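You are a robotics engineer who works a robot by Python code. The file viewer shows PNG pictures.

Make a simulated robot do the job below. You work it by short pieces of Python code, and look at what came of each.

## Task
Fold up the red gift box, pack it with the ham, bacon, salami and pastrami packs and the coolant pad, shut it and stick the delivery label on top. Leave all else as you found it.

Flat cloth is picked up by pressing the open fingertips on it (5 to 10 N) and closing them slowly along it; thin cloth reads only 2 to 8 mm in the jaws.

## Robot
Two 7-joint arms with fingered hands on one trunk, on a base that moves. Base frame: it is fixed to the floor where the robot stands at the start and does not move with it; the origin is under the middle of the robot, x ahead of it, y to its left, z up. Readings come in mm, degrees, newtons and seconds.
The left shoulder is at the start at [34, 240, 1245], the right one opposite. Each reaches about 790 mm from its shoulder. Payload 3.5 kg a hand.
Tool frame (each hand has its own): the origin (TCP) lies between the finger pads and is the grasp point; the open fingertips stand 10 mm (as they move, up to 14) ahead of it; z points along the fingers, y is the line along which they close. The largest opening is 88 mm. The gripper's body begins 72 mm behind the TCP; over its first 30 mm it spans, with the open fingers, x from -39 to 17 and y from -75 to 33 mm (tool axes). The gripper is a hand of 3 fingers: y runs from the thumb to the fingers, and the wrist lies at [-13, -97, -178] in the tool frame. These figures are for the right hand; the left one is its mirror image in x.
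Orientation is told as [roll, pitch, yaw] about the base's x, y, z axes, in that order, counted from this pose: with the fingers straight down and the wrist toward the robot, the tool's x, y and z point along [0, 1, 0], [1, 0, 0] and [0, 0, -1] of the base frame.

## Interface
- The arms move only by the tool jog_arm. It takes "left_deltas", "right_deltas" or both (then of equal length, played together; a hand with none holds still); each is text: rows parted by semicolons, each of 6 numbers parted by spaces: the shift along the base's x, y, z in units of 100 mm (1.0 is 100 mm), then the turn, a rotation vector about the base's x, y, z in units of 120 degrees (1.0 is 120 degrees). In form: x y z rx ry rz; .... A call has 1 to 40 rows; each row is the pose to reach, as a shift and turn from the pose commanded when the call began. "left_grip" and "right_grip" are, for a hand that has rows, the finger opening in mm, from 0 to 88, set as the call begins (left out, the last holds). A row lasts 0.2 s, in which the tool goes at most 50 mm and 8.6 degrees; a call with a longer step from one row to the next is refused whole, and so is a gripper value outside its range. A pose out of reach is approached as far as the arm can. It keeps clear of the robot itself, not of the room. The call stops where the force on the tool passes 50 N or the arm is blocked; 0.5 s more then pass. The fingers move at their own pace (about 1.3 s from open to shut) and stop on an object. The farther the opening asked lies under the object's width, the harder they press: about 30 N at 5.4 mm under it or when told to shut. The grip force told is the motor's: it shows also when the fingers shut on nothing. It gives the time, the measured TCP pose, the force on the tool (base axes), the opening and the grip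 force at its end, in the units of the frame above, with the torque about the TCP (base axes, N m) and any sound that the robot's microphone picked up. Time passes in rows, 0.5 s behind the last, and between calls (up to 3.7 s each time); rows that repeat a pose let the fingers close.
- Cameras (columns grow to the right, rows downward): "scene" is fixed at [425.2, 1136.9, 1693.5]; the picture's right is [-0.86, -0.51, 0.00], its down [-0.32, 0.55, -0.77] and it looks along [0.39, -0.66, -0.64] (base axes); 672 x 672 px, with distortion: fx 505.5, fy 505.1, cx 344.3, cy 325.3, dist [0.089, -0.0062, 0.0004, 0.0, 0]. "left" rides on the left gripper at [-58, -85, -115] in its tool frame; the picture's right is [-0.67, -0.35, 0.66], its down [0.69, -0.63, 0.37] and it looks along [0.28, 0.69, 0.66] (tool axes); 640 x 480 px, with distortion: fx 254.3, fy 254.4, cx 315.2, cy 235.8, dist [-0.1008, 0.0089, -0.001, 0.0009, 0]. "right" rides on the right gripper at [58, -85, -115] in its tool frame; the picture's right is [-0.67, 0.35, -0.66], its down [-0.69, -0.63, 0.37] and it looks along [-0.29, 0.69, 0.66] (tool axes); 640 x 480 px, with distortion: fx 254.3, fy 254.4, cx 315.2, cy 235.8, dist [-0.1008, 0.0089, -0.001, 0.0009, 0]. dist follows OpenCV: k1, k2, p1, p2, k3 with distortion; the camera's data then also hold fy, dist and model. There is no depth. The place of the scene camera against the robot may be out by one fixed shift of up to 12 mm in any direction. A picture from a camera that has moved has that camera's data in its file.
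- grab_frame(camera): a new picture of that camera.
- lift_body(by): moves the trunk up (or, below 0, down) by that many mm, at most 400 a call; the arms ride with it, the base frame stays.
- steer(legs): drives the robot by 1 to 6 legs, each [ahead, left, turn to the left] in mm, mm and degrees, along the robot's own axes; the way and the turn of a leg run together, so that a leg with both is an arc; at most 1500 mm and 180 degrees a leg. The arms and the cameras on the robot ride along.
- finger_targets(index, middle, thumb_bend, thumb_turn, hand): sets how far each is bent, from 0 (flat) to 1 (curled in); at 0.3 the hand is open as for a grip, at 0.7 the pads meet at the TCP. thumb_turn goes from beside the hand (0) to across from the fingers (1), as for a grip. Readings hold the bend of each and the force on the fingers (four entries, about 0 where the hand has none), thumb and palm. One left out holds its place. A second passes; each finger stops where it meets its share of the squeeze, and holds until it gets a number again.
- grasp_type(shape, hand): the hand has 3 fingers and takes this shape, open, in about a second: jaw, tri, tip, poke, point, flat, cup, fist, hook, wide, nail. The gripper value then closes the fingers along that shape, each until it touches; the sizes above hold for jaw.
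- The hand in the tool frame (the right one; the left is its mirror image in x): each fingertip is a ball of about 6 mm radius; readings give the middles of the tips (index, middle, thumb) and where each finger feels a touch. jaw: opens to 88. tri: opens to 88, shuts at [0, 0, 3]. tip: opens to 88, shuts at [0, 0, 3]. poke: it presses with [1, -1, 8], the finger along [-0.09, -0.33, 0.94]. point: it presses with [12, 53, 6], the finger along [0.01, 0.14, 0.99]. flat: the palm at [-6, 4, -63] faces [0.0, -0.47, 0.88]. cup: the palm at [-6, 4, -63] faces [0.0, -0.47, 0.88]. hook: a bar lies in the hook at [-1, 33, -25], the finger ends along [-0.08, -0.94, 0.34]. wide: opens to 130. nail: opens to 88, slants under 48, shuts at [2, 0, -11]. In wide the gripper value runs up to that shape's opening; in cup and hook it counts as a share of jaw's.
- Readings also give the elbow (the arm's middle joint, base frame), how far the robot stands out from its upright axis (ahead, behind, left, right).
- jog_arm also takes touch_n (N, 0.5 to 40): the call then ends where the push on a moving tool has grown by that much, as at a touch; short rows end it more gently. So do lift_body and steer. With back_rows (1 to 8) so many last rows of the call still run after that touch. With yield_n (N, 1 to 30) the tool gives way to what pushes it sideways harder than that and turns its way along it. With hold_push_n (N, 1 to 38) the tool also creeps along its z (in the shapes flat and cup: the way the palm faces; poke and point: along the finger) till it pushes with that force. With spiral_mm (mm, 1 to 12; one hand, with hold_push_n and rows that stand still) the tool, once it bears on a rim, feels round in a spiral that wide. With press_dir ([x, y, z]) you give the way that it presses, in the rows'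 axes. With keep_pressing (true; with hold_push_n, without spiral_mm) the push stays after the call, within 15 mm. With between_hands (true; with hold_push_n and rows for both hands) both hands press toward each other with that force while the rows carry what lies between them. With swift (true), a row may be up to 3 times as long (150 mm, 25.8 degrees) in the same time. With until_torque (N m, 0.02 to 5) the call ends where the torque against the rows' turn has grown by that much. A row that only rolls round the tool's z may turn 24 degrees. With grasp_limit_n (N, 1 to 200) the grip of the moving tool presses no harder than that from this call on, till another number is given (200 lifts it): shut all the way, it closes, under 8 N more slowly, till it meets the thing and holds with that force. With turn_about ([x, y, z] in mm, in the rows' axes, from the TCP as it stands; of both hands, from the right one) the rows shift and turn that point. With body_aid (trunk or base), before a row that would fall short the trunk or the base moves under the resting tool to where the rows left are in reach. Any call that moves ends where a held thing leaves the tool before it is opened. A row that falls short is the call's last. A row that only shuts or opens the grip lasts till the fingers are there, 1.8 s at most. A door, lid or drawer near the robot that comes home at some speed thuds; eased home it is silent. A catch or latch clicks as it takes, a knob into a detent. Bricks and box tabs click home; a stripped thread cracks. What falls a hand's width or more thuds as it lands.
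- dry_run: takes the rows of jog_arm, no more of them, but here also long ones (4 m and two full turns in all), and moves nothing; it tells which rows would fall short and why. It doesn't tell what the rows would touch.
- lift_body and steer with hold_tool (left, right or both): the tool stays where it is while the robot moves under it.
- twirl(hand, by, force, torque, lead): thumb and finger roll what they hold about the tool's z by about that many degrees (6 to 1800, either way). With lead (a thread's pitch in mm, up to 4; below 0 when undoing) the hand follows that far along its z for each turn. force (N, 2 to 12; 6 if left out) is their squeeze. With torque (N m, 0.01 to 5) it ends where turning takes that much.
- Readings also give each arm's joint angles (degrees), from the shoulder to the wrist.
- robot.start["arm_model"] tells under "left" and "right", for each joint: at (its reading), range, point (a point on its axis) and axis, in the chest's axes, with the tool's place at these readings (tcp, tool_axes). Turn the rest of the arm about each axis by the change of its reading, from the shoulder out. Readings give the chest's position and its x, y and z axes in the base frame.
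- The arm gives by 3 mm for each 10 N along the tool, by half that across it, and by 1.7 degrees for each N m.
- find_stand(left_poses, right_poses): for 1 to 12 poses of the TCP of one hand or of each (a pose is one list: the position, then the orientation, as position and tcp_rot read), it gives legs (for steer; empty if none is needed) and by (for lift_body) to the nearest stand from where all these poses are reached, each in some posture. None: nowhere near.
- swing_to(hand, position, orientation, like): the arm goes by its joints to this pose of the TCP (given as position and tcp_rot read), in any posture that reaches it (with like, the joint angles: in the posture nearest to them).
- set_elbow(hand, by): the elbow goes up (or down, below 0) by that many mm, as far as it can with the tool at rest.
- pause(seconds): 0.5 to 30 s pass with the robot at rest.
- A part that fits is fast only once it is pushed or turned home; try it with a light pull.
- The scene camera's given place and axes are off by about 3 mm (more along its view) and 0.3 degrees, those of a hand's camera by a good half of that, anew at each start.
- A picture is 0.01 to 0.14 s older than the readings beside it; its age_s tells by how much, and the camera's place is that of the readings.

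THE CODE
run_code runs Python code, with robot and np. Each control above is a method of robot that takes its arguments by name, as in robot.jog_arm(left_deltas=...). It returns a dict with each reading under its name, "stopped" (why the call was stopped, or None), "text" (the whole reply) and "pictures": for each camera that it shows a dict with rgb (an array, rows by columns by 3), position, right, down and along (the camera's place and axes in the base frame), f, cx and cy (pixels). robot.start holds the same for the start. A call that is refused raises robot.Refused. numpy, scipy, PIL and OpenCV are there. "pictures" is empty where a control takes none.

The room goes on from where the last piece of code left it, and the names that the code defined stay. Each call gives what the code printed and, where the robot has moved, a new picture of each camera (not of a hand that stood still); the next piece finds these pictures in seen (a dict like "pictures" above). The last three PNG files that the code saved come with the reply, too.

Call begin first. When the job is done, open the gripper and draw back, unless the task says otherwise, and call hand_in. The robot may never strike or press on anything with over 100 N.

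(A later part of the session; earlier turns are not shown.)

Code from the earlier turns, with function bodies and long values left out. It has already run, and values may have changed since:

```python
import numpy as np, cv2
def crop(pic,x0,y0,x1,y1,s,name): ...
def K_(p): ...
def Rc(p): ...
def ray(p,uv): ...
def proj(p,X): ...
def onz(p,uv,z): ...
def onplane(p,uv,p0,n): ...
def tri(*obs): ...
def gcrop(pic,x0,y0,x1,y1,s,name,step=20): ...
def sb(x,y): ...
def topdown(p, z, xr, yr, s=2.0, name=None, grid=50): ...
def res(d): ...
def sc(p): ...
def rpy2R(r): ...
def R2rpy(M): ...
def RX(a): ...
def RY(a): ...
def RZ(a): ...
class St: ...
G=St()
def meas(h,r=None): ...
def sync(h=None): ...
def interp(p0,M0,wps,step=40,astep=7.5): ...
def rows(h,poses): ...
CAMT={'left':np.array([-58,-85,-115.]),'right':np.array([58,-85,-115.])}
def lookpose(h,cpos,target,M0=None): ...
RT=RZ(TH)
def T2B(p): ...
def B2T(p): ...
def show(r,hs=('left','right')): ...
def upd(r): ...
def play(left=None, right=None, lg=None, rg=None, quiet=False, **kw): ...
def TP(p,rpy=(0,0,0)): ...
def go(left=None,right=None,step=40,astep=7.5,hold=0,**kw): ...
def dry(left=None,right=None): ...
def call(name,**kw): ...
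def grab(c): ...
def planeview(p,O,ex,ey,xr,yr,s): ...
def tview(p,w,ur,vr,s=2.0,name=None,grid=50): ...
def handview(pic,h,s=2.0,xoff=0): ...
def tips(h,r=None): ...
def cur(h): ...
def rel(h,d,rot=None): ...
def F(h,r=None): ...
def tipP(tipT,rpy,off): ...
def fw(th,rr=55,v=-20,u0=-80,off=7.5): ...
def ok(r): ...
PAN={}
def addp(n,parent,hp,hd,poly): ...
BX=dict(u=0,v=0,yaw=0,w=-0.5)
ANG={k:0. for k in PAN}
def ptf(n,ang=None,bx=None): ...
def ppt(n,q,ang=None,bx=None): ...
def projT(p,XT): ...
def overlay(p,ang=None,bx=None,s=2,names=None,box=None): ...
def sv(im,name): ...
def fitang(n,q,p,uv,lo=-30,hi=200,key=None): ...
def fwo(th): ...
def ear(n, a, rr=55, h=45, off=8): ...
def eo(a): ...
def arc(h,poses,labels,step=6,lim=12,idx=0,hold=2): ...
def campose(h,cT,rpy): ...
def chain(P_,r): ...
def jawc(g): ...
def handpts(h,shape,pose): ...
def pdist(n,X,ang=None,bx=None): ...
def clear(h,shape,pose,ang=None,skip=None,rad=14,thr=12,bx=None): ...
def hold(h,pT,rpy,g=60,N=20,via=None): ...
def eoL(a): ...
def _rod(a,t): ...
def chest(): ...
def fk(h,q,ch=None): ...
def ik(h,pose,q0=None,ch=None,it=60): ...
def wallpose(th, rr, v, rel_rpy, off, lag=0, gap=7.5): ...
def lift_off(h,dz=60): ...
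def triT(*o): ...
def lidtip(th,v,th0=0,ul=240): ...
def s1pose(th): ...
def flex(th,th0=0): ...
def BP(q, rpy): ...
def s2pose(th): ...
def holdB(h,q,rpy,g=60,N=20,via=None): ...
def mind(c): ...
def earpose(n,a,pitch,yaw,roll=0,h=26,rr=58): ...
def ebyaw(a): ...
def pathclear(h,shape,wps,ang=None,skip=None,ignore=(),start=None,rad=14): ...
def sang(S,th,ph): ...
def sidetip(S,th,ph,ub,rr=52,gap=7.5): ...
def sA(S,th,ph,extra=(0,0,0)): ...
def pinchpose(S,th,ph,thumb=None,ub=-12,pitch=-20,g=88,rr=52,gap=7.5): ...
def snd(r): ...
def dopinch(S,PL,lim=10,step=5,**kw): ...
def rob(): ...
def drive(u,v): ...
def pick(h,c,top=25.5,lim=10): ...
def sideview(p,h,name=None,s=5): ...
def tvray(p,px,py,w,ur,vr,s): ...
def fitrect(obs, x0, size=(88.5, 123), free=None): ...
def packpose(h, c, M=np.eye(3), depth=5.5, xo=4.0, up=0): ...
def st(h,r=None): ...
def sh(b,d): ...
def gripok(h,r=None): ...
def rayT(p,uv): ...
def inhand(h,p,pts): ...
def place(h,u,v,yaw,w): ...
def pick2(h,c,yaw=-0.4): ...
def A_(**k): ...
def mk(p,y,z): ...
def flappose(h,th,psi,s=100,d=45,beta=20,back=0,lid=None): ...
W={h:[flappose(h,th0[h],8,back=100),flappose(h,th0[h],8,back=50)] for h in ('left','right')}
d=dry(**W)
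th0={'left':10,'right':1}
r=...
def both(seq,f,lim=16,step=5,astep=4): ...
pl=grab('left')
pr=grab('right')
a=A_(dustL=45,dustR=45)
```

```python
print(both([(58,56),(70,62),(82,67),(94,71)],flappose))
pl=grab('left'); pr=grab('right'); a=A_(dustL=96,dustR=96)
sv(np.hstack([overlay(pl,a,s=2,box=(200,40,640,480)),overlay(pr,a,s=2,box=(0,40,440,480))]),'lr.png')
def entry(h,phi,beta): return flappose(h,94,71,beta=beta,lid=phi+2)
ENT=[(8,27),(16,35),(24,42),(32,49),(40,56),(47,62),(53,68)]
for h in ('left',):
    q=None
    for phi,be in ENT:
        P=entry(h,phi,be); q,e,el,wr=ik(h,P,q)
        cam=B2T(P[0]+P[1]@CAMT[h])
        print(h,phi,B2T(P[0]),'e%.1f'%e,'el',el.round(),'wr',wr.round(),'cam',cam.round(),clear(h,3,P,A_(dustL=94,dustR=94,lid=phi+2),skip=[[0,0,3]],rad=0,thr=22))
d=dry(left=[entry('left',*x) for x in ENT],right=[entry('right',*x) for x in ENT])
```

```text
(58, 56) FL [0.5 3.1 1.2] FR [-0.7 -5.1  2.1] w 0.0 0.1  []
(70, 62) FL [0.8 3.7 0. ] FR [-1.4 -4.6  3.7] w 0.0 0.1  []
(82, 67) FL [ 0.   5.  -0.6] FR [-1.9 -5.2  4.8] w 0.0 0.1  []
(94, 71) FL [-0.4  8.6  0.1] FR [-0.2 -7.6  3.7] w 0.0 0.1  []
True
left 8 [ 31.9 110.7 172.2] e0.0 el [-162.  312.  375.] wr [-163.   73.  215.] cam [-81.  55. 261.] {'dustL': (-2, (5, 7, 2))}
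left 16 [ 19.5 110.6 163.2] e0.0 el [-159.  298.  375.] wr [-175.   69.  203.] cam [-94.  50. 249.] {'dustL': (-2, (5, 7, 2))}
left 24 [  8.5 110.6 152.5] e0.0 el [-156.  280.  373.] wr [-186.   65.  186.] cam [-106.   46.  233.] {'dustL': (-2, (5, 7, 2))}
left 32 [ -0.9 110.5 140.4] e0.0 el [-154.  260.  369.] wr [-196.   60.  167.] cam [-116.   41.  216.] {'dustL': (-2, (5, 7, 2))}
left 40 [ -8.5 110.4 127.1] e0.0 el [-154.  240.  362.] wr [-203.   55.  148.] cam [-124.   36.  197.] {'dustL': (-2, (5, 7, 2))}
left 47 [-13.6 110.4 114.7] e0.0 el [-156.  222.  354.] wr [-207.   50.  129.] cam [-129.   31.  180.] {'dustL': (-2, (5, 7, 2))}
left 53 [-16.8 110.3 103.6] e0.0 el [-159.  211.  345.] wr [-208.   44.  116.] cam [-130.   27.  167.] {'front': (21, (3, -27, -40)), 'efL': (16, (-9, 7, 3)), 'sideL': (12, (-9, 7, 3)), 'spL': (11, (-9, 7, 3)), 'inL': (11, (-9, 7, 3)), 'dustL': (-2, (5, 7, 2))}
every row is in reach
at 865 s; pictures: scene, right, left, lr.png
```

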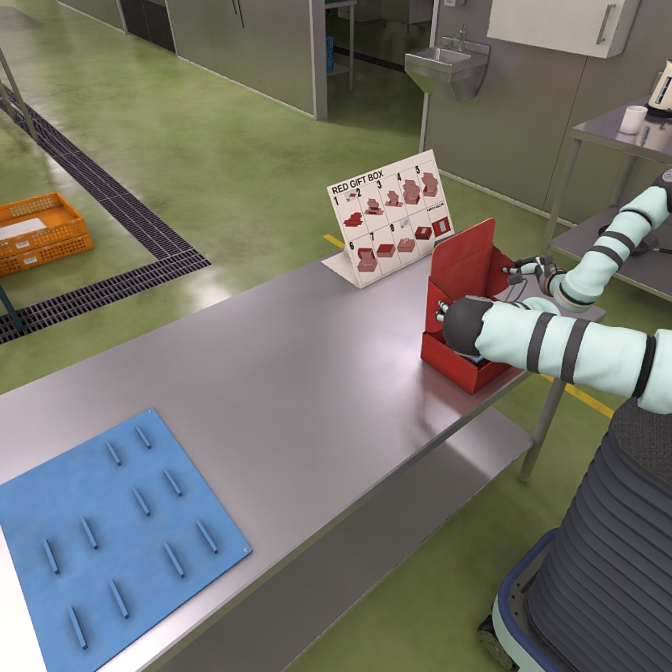

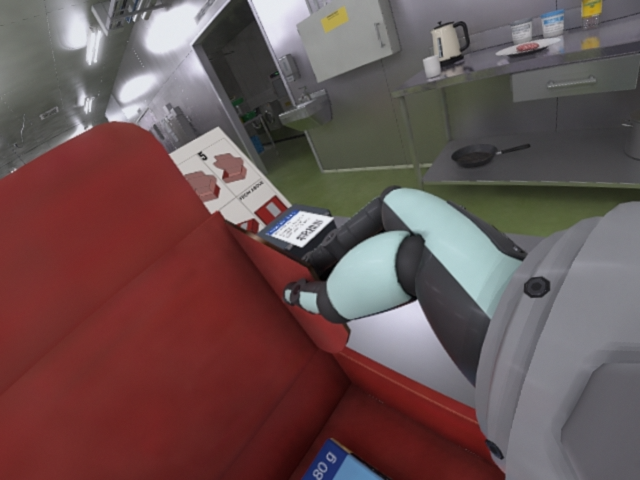

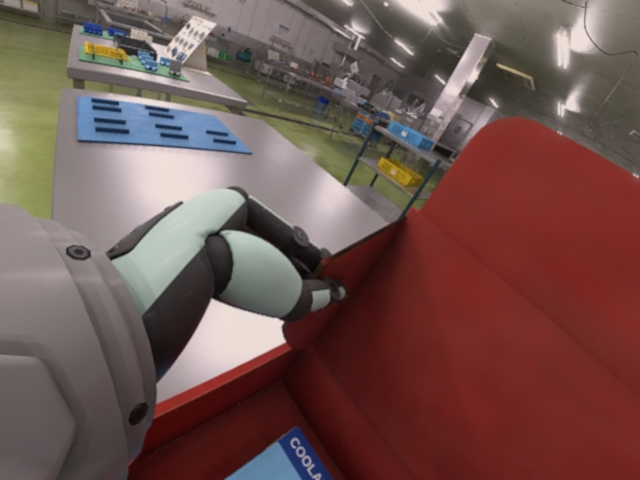

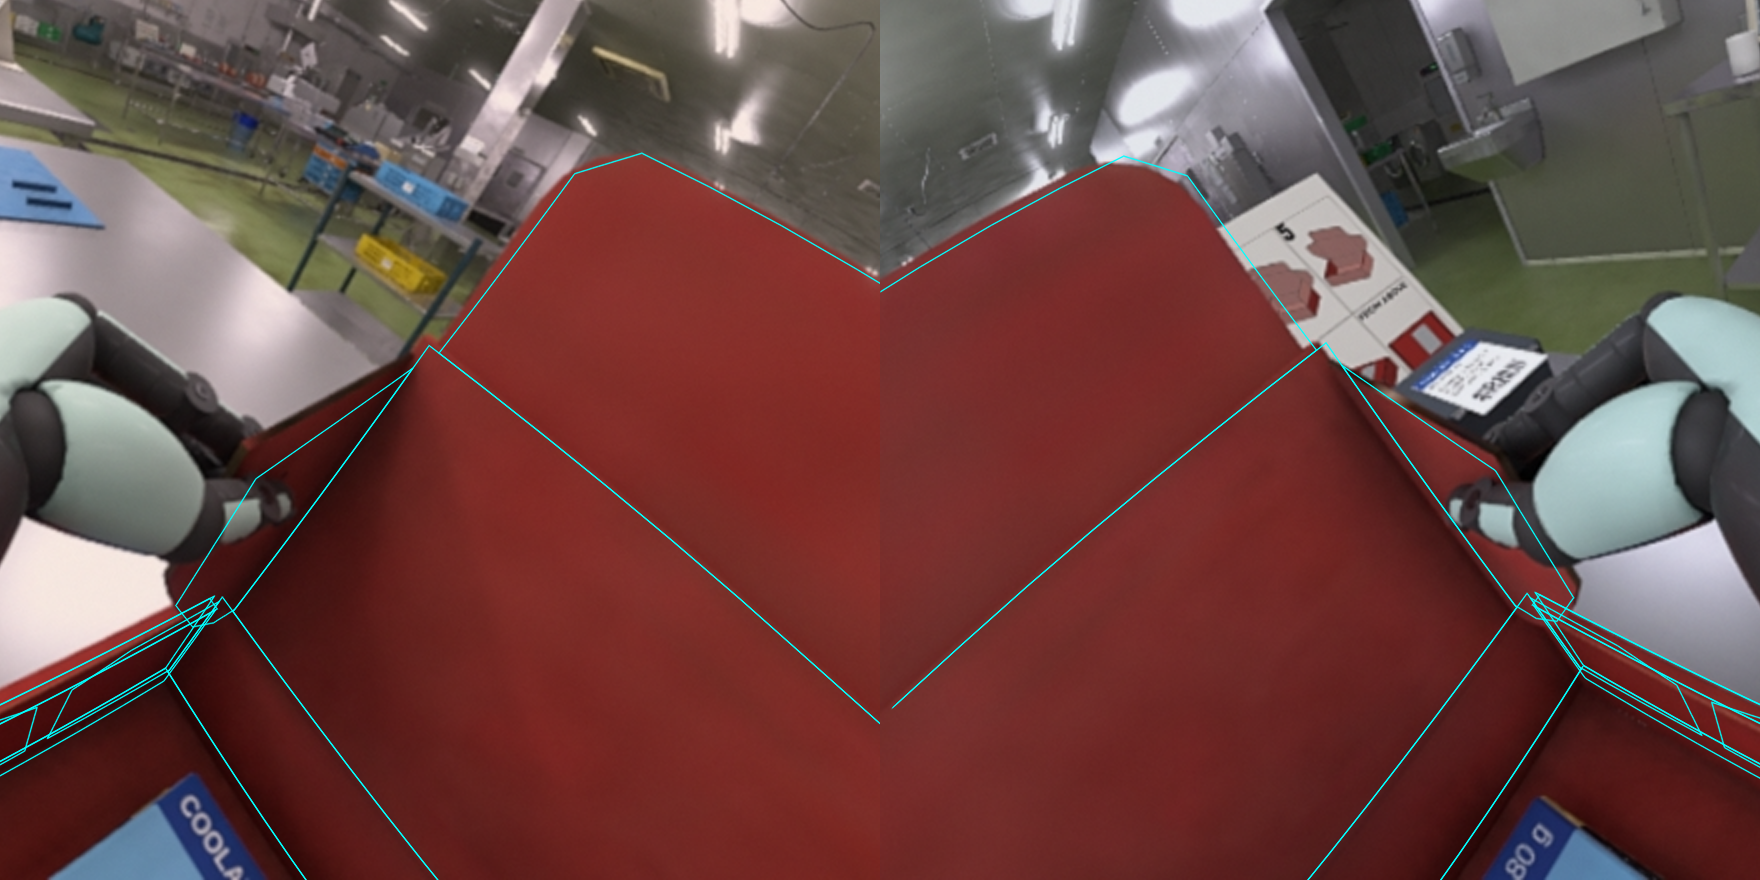

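```python
r=go(left=G.cmd['left'],right=G.cmd['right'],hold=4,grasp_limit_n=7)
st('left',r); st('right',r); print(tips('left'),tips('right'))
pl=grab('left'); pr=grab('right')
def multi(p,n,angs,s=4,box=None,base=None,bx=None):
    im=cv2.resize(p['rgb'],None,fx=s,fy=s,interpolation=cv2.INTER_CUBIC).copy()
    cols=[(0,255,255),(255,255,0),(0,255,0),(255,0,255)]
    for a_,c_ in zip(angs,cols):
        a=dict(base or ANG); a.update(a_)
        for nn in n:
            q=ppt(nn,PAN[nn][3],a,bx)
            for a1,b1 in zip(q,np.roll(q,-1,0)):
                X=a1+(b1-a1)*np.linspace(0,1,12)[:,None];uv,g=projT(p,X);uv=(uv+.5)*s-.5
                for i in range(11):
                    if g[i] and g[i+1]: cv2.line(im,tuple(int(x*8) for x in uv[i]),tuple(int(x*8) for x in uv[i+1]),c_,1,cv2.LINE_AA,3)
    return im[box[1]*s:box[3]*s,box[0]*s:box[2]*s] if box else im
bx=dict(BX,v=3.5)
sv(np.hstack([multi(pl,['dustL'],[{'dustL':x} for x in (84,90,96)],box=(250,190,440,380),bx=bx),multi(pr,['dustR'],[{'dustR':x} for x in (84,90,96)],box=(190,190,380,380),bx=bx)]),'lr.png')
```

```text
t=867 stopped=None
 L T[ 50.2 113.6 179.8] rpyT[-67.6   0.8  71.5] F_T[-0.7  6.8  0.5] tq[-0.01  0.07  0.19] w=0.0 g=6.8
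 R T[  51.5 -110.   181.4] rpyT[ 67.9   0.6 -71.8] F_T[-1.5 -5.4  3.1] tq[-0.04  0.01 -0.21] w=0.1 g=6.9
  | left_touch: [[-6.5, 2.9, 5.8], [9.4, -0.3, 4.4], [-0.5, -9.4, -18.9]]
  | right_touch: [[6.1, 2.1, 4.4], [-9.3, -0.4, 4.6], [-0.4, -10.5, -19.8]]
  tips [[-7.5, 5.2, 4.3], [9.0, 4.0, 3.4], [-1.6, -8.3, 2.7]] bend [0.66, 0.7, 0.69, 1.0] ff [13.7, 2.1, 0.1, 0.0, 9.4, 0.0] touch [[-6.5, 2.9, 5.8], [9.4, -0.3, 4.4], [-0.5, -9.4, -18.9]] []
  tips [[5.2, 5.4, 4.1], [-10.0, 4.5, 2.6], [0.2, -8.0, 3.2]] bend [0.66, 0.71, 0.7, 1.0] ff [12.1, 3.7, 0.1, 0.0, 9.4, 0.1] touch [[6.1, 2.1, 4.4], [-9.3, -0.4, 4.6], [-0.4, -10.5, -19.8]] []
[[ 58.3 116.4 185. ]
 [ 51.1 117.3 170.1]
 [ 50.5 104.7 180.4]] [[  58.6 -113.4  184.6]
 [  51.6 -114.6  171.1]
 [  51.9 -101.5  180.5]]
at 867 s; pictures: scene, lr.png
```

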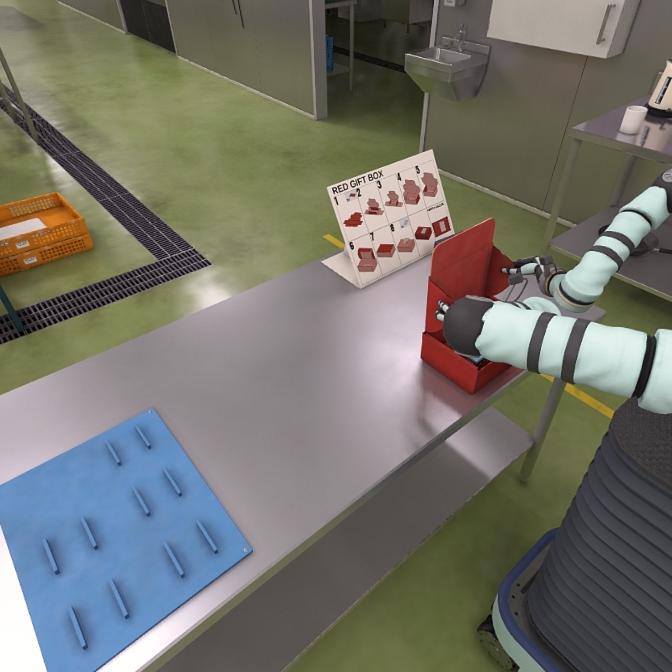

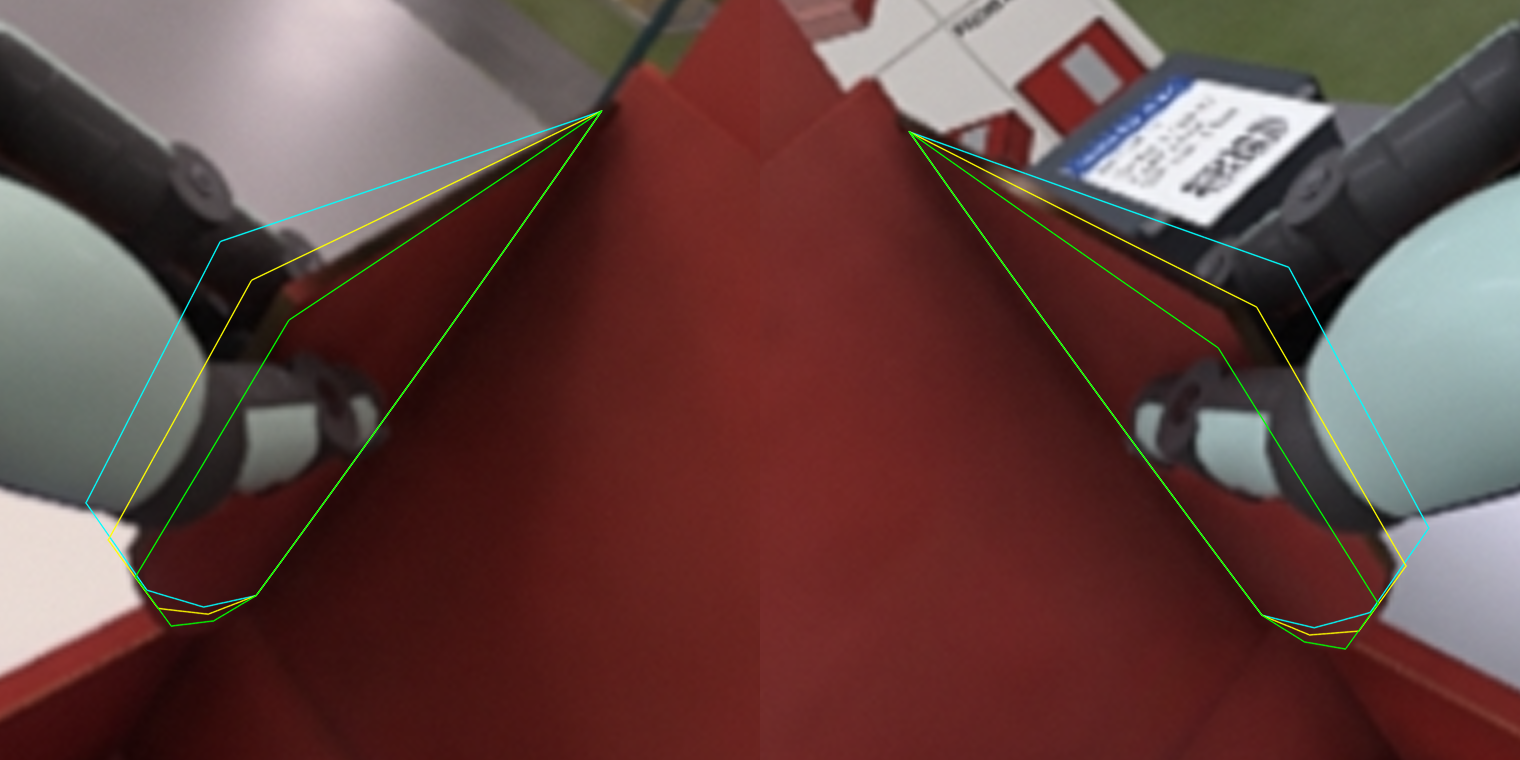

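```python
BX['v']=2.5
M0={h:RT.T@G.cmd[h][1] for h in ('left','right')}
def entry(h,phi,al,th=97):
    sg=1 if h=='left' else -1; n='dustL' if sg>0 else 'dustR'
    P=ppt(n,[159+100,sg*(112+45)],A_(**{n:th,'lid':phi+2}))
    M=RY(-al)@M0[h]
    return TP(P-3*M[:,2],M)
ENT=[(-2,0),(7,4),(15,7),(24,9),(32,10),(40,10),(47,10),(53,10)]
for phi,al in ENT:
    P=entry('left',phi,al); wr=B2T(P[0]+P[1]@[13,-97,-178]); cam=B2T(P[0]+P[1]@CAMT['left'])
    print(phi,B2T(P[0]),wr.round(),cam.round(),clear('left',3,P,A_(dustL=94,dustR=94,lid=phi+2),thr=22))
d=dry(left=[entry('left',*x) for x in ENT],right=[entry('right',*x) for x in ENT])
if 'every row' in d['text']:
    print(both(ENT[:4],entry,lim=14))
    pl=grab('left'); pr=grab('right'); a=A_(dustL=95,dustR=95,lid=26)
    sv(np.hstack([overlay(pl,a,s=2,box=(130,40,570,480)),overlay(pr,a,s=2,box=(70,40,510,480))]),'lr.png')
```

```text
-2 [ 49.2 109.9 181.1] [-143.   74.  236.] [-59.  58. 279.] {'dustL': (-4, (5, 7, 2))}
7 [ 33.7 109.9 173.2] [-162.   74.  215.] [-81.  58. 263.] {'dustL': (-4, (5, 7, 2))}
15 [ 21.2 109.9 164.3] [-176.   74.  196.] [-98.  58. 248.] {'dustL': (-4, (5, 7, 2))}
24 [  8.7 109.9 152.3] [-190.   74.  177.] [-113.   58.  232.] {'dustL': (-4, (5, 7, 2))}
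32 [ -0.7 110.  140.2] [-200.   74.  161.] [-124.   58.  218.] {'dustL': (-4, (5, 7, 2))}
40 [ -8.3 110.  127. ] [-207.   74.  148.] [-131.   59.  204.] {'dustL': (-4, (5, 7, 2))}
47 [-13.4 110.  114.6] [-212.   74.  136.] [-137.   59.  192.] {'sideL': (22, (-9, 7, 3)), 'spL': (21, (-9, 7, 3)), 'inL': (21, (-9, 7, 3)), 'dustL': (-4, (5, 7, 2))}
53 [-16.6 110.  103.6] [-215.   75.  125.] [-140.   59.  181.] {'efL': (15, (-9, 11, -3)), 'sideL': (11, (-9, 9, 0)), 'spL': (10, (-9, 7, 3)), 'inL': (10, (-9, 7, 3)), 'dustL': (-4, (5, 7, 2))}
every row is in reach
(-2, 0) FL [ 0.   6.6 -0.9] FR [-2.2 -8.3  2.2] w 0.0 0.1  []
(7, 4) FL [1.7 7.4 0.2] FR [-1.7 -7.4  4.8] w 0.0 0.1  []
(15, 7) FL [-0.4  5.5  3. ] FR [-2.5 -6.1  4.5] w 0.0 0.1  []
(24, 9) FL [-0.1  4.8  2.6] FR [-0.4 -6.   3.5] w 0.0 0.1  []
True
at 872 s; pictures: scene, right, left, lr.png
```

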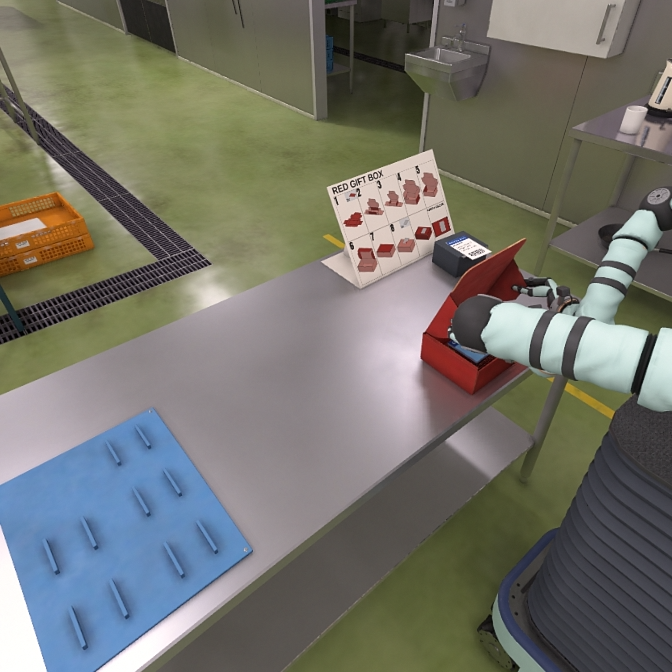

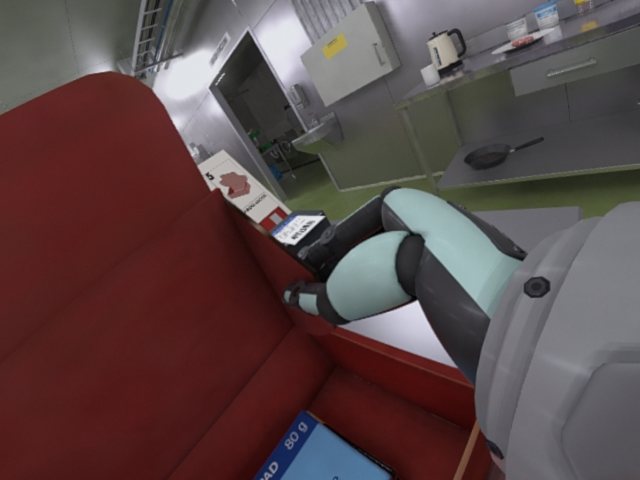

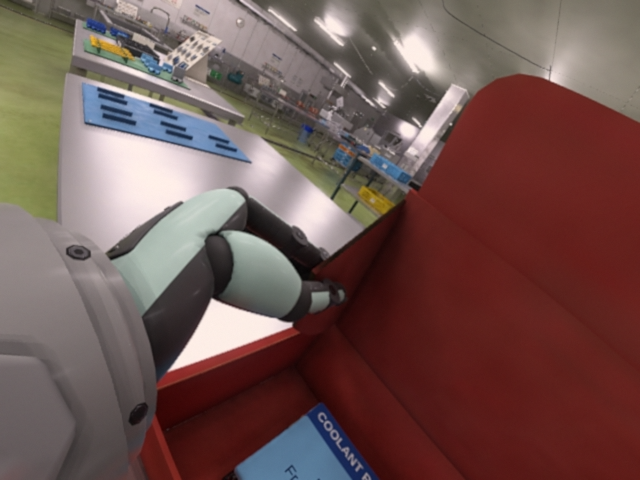

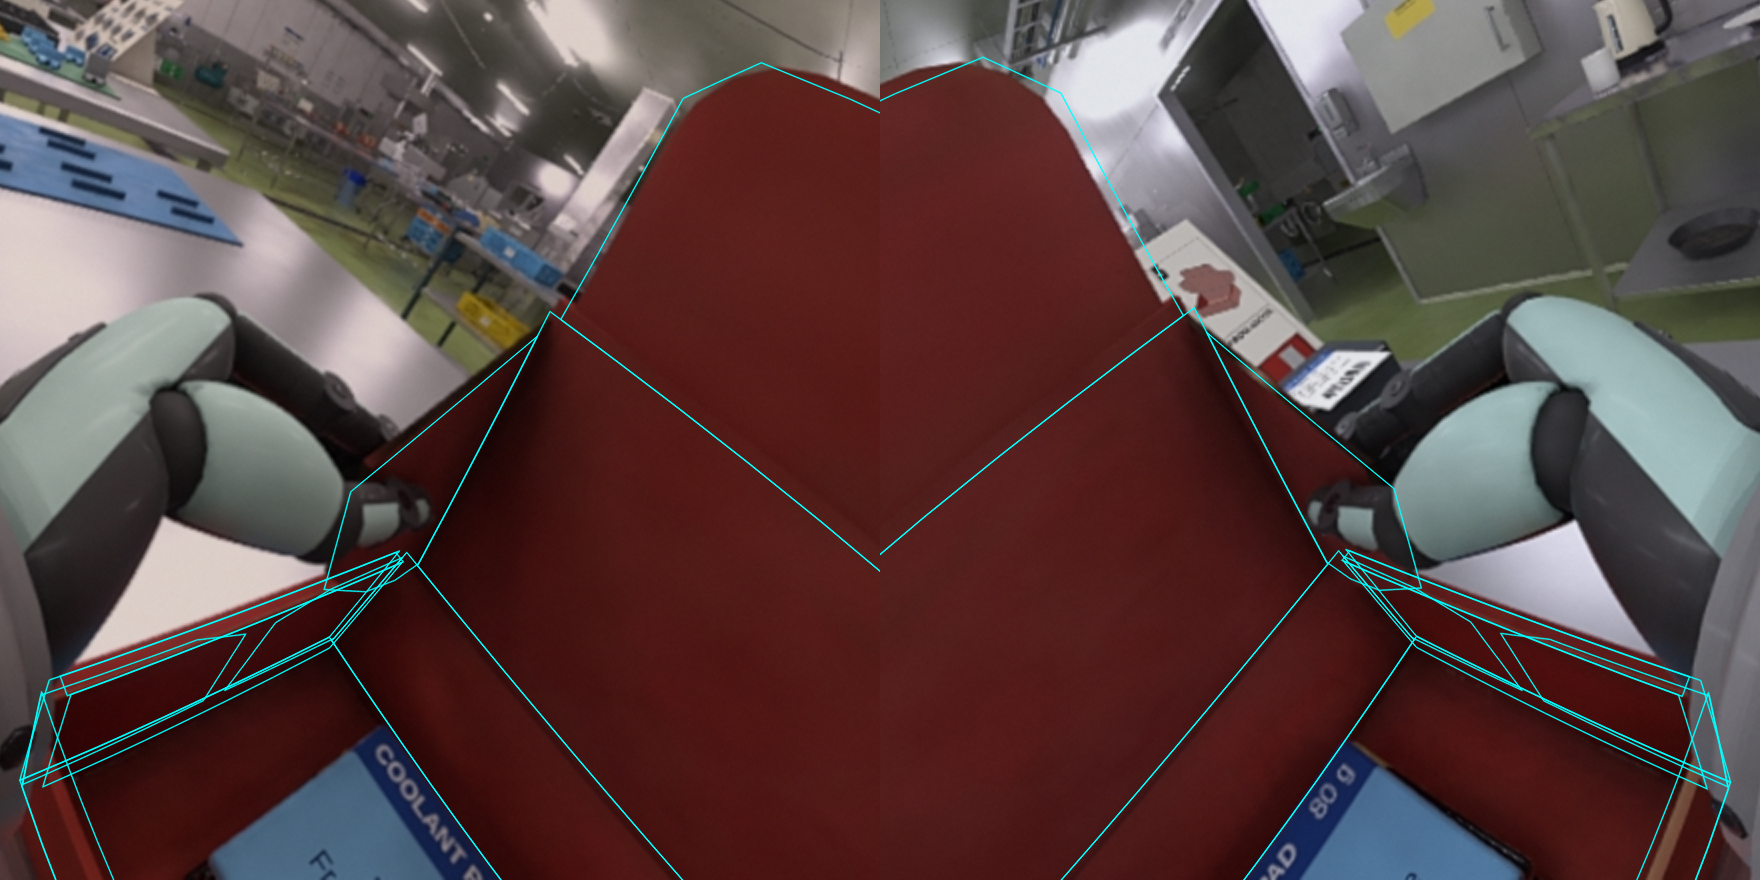

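```python
print(both(ENT[4:],entry,lim=12))
pl=grab('left'); pr=grab('right'); a=A_(dustL=95,dustR=95,lid=52)
sv(np.hstack([overlay(pl,a,s=2,box=(130,0,600,480)),overlay(pr,a,s=2,box=(40,0,510,480))]),'lr.png')
st('left');st('right')
```

```text
(32, 10) FL [-2.5  5.   3.2] FR [-1.5 -6.5  3.5] w 0.0 0.1  []
(40, 10) FL [-0.8  4.2  2. ] FR [-1.6 -5.   3.8] w 0.0 0.1  []
(47, 10) FL [-0.6  4.3  3.3] FR [-1.9 -4.4  2.2] w 0.0 0.1  []
(53, 10) FL [-1.7  3.7  2.4] FR [-1.2 -4.   1.4] w 0.0 0.1  []
True
  tips [[-5.6, 4.7, 4.0], [9.6, 3.0, 2.7], [-0.7, -9.4, 2.7]] bend [0.67, 0.71, 0.69, 1.0] ff [10.9, 0.5, 0.0, 0.0, 7.9, 0.0] touch [[-5.7, 1.7, 4.9], [8.5, -1.8, 4.5], [0.1, -5.2, 1.5]] []
  tips [[8.1, 6.5, 4.6], [-8.3, 4.1, 3.6], [1.4, -8.4, 2.1]] bend [0.66, 0.71, 0.68, 1.0] ff [11.5, 1.2, 0.1, 0.0, 8.1, 0.0] touch [[7.6, 2.8, 6.7], [-8.0, -0.6, 5.1], [0.2, -3.9, -0.3]] []
at 876 s; pictures: scene, right, left, lr.png
```

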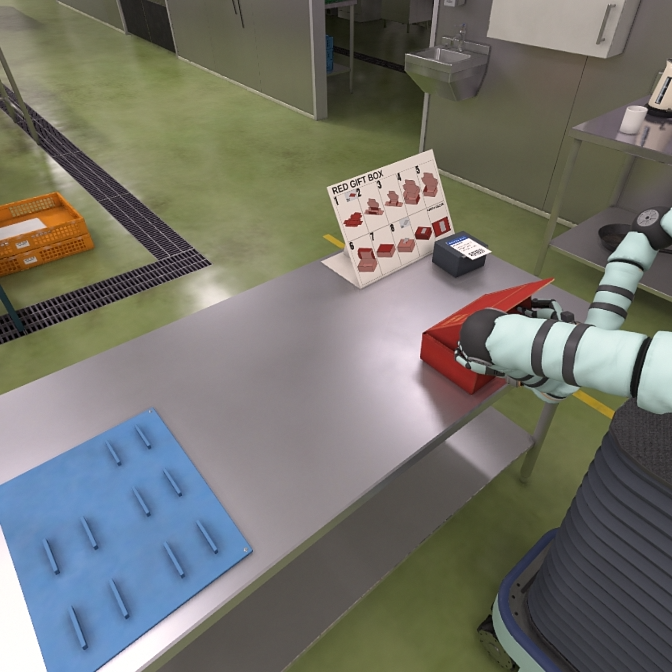

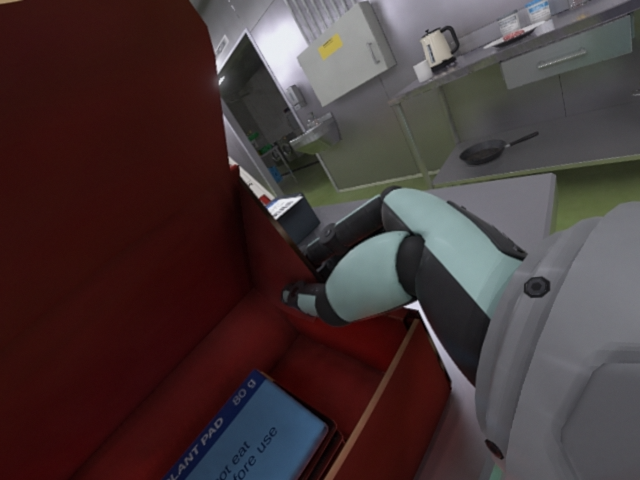

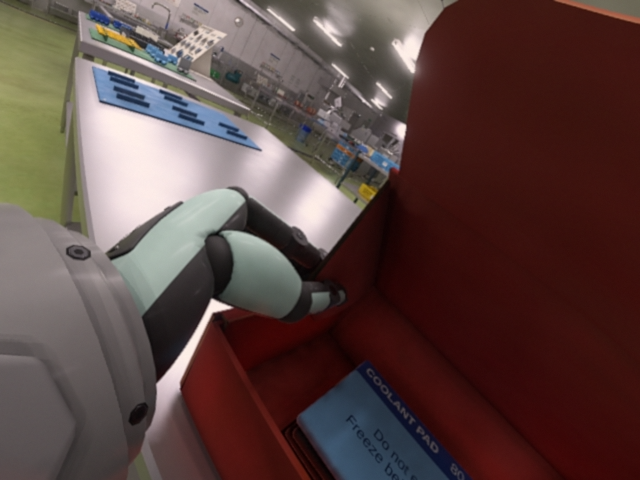

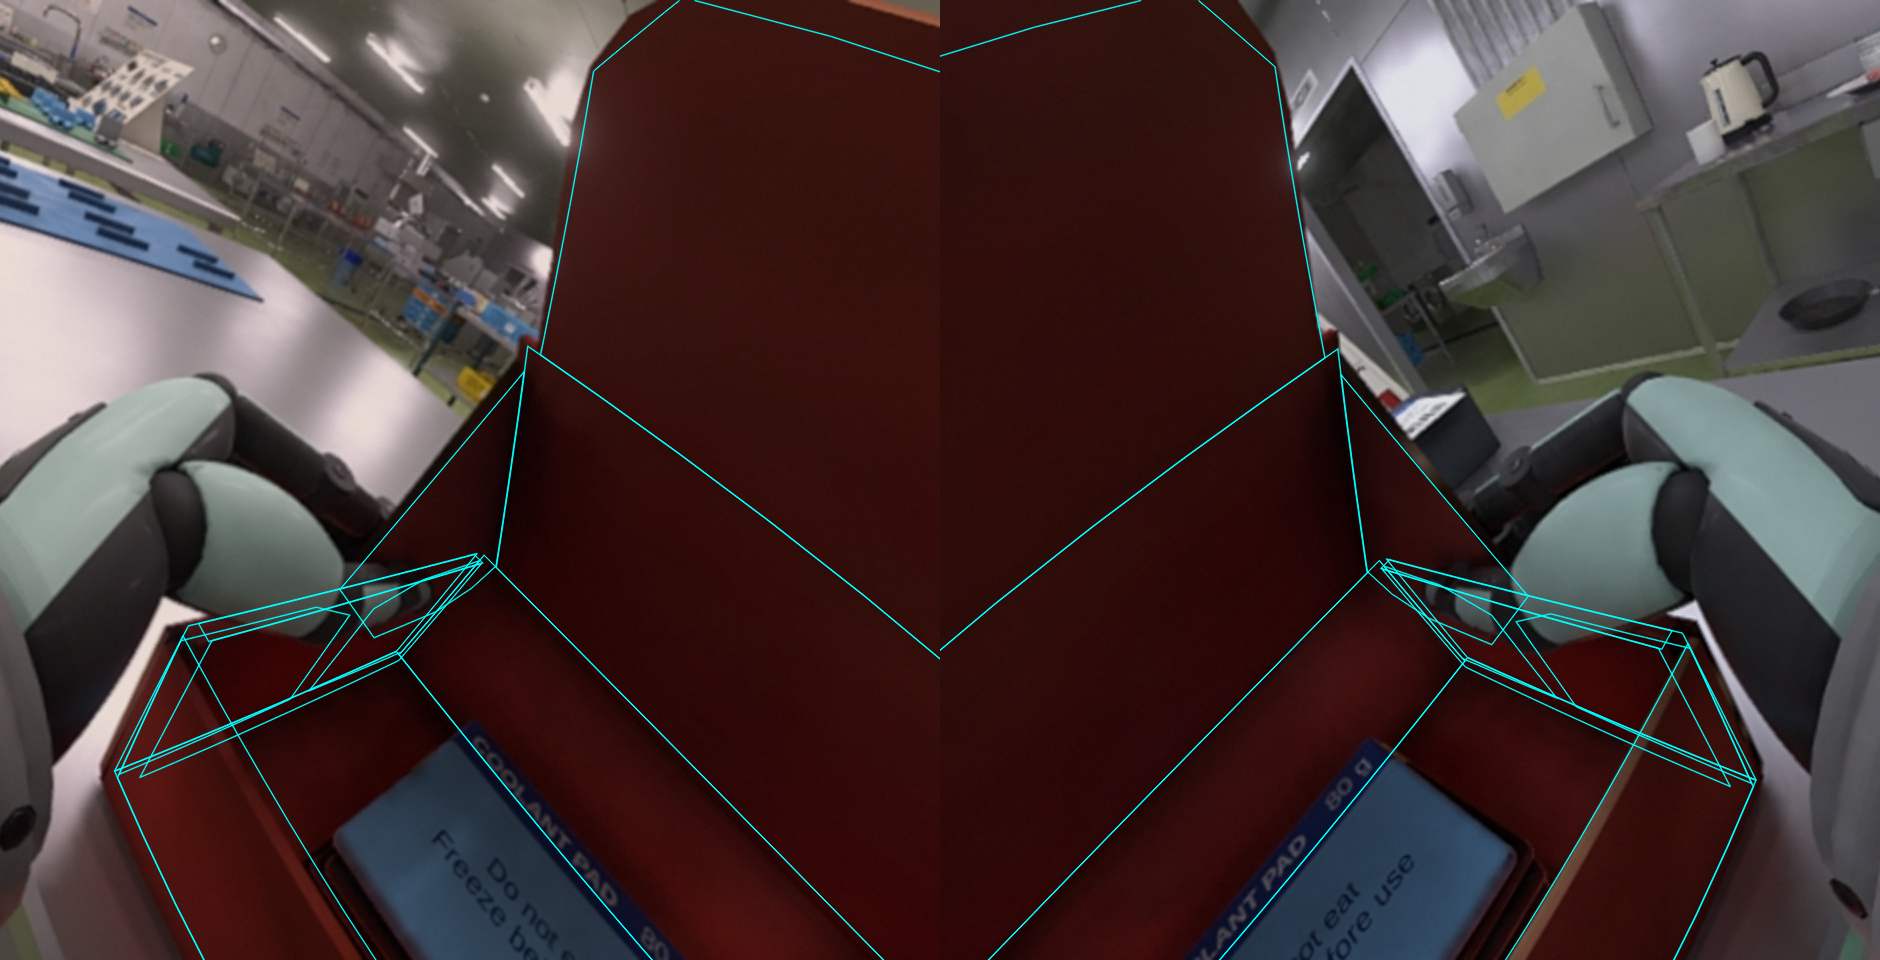

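```python
r=go(left=G.cmd['left'],right=G.cmd['right'],lg=24,rg=24,hold=8)
def backz(h,d): p,M=G.cmd[h]; return (p-d*M[:,2],M)
pl=grab('left'); pr=grab('right')
sv(np.hstack([multi(pl,['lid','tuck'],[{'lid':x} for x in (37,44,51)],s=2,box=(130,0,600,480)),multi(pr,['lid','tuck'],[{'lid':x} for x in (37,44,51)],s=2,box=(40,0,510,480))]),'lr.png')
```

```text
t=880 stopped=None
 L T[-14.4 109.8 103.9] rpyT[-77.3  -2.5  71.1] F_T[-0.1  0.5  0. ] tq[ 0.01 -0.02 -0.03] w=24.0 g=0.0
 R T[ -13.7 -105.   103.1] rpyT[ 77.3  -2.7 -71.3] F_T[ 1.1 -0.5  0.2] tq[ 0.03  0.   -0.02] w=23.2 g=0.1
  | right_touch: [[6.1, 13.7, 5.7], -, -]
at 880 s; pictures: scene, right, left, lr.png
```

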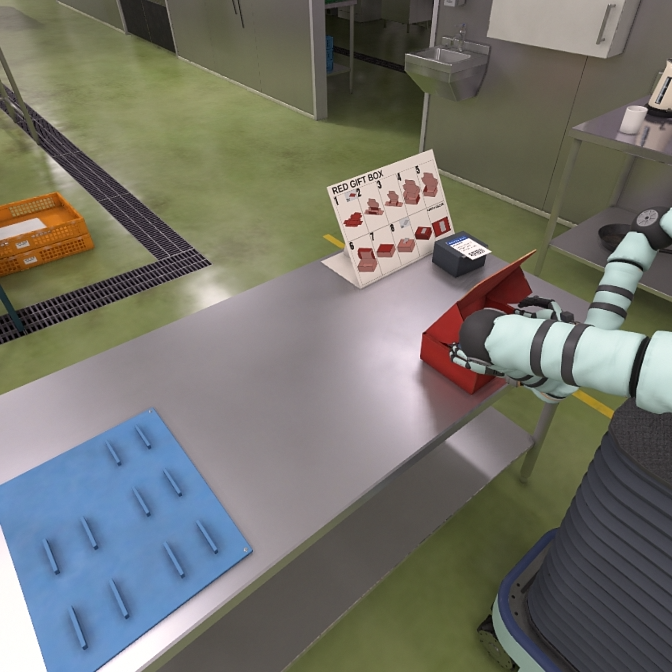

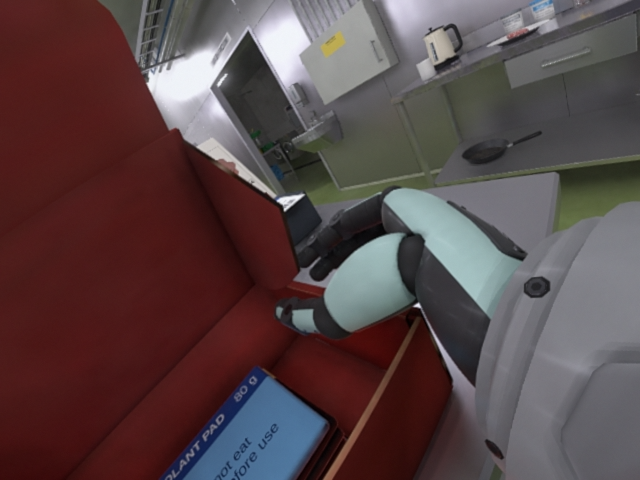

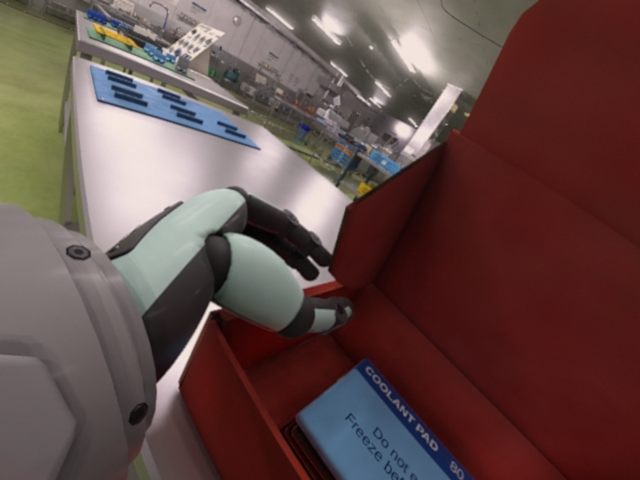

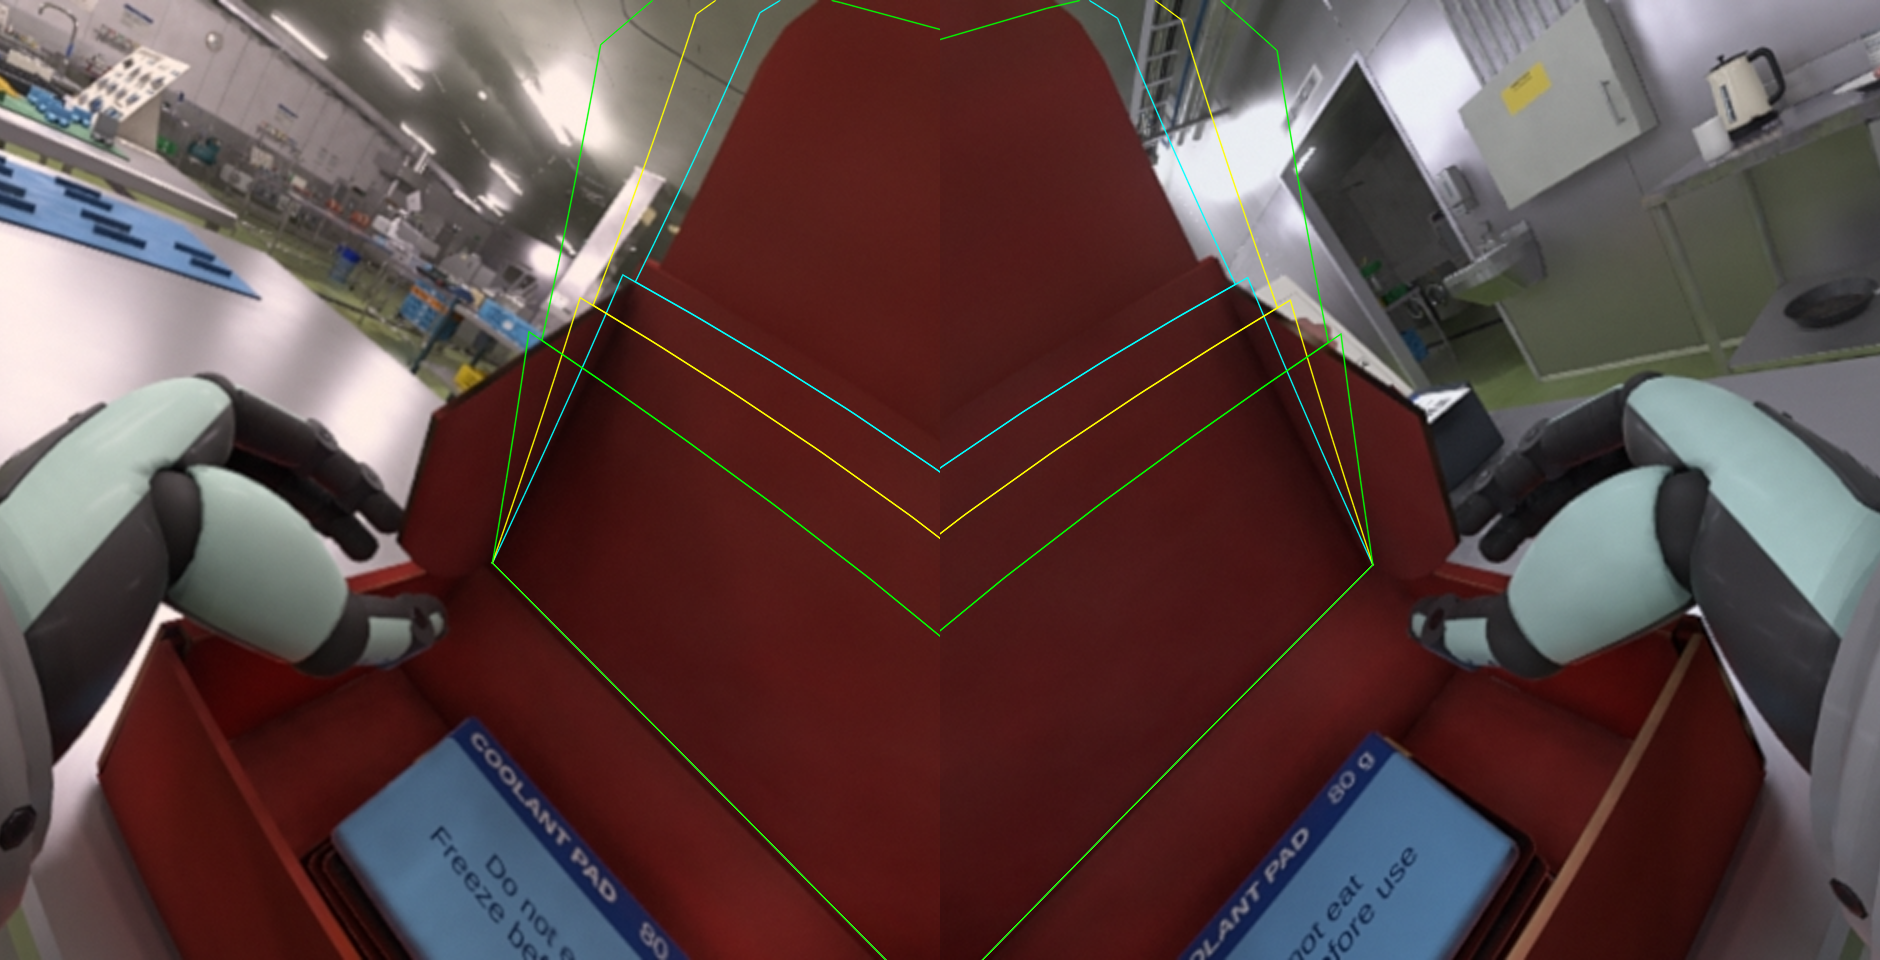

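```python
ANG.update(lid=33,dustL=85,dustR=85)
Wl=[backz('left',35),(backz('left',60)[0]+RT@[0,90,25],G.cmd['left'][1]),TP([-40,270,170],(-45,-15,25))]
Wr=[backz('right',35),(backz('right',60)[0]+RT@[0,-90,25],G.cmd['right'][1]),TP([-40,-270,170],(45,-15,-25))]
print(pathclear('left',24,Wl),pathclear('right',24,Wr))
d=dry(left=Wl,right=Wr)
if 'every row' in d['text']:
    r=go(left=Wl[0],right=Wr[0],step=10,hold=1,quiet=True)
    r=go(left=Wl[1:],right=Wr[1:],step=25,hold=2)
    pl=grab('left'); pr=grab('right')
    sv(np.hstack([overlay(pl,s=2,box=(200,0,640,480)),overlay(pr,s=2,box=(0,0,440,480))]),'lr.png')
```

```text
(10, 'dustL', (5, 17, 2), 0) (10, 'dustR', (5, 17, 2), 0)
every row is in reach
t=884 stopped=None
 L T[-38.6 269.7 169.9] rpyT[-44.8 -14.8  25.1] F_T[-0.2 -0.3  0.2] tq[ 0.01 -0.01 -0.01] w=24.0 g=0.1
 R T[ -37.6 -269.   171.1] rpyT[ 45.1 -14.9 -24.9] F_T[0.3 0.  0.4] tq[ 0.01 -0.01  0.01] w=22.0 g=0.1
at 884 s; pictures: scene, right, left, lr.png
```

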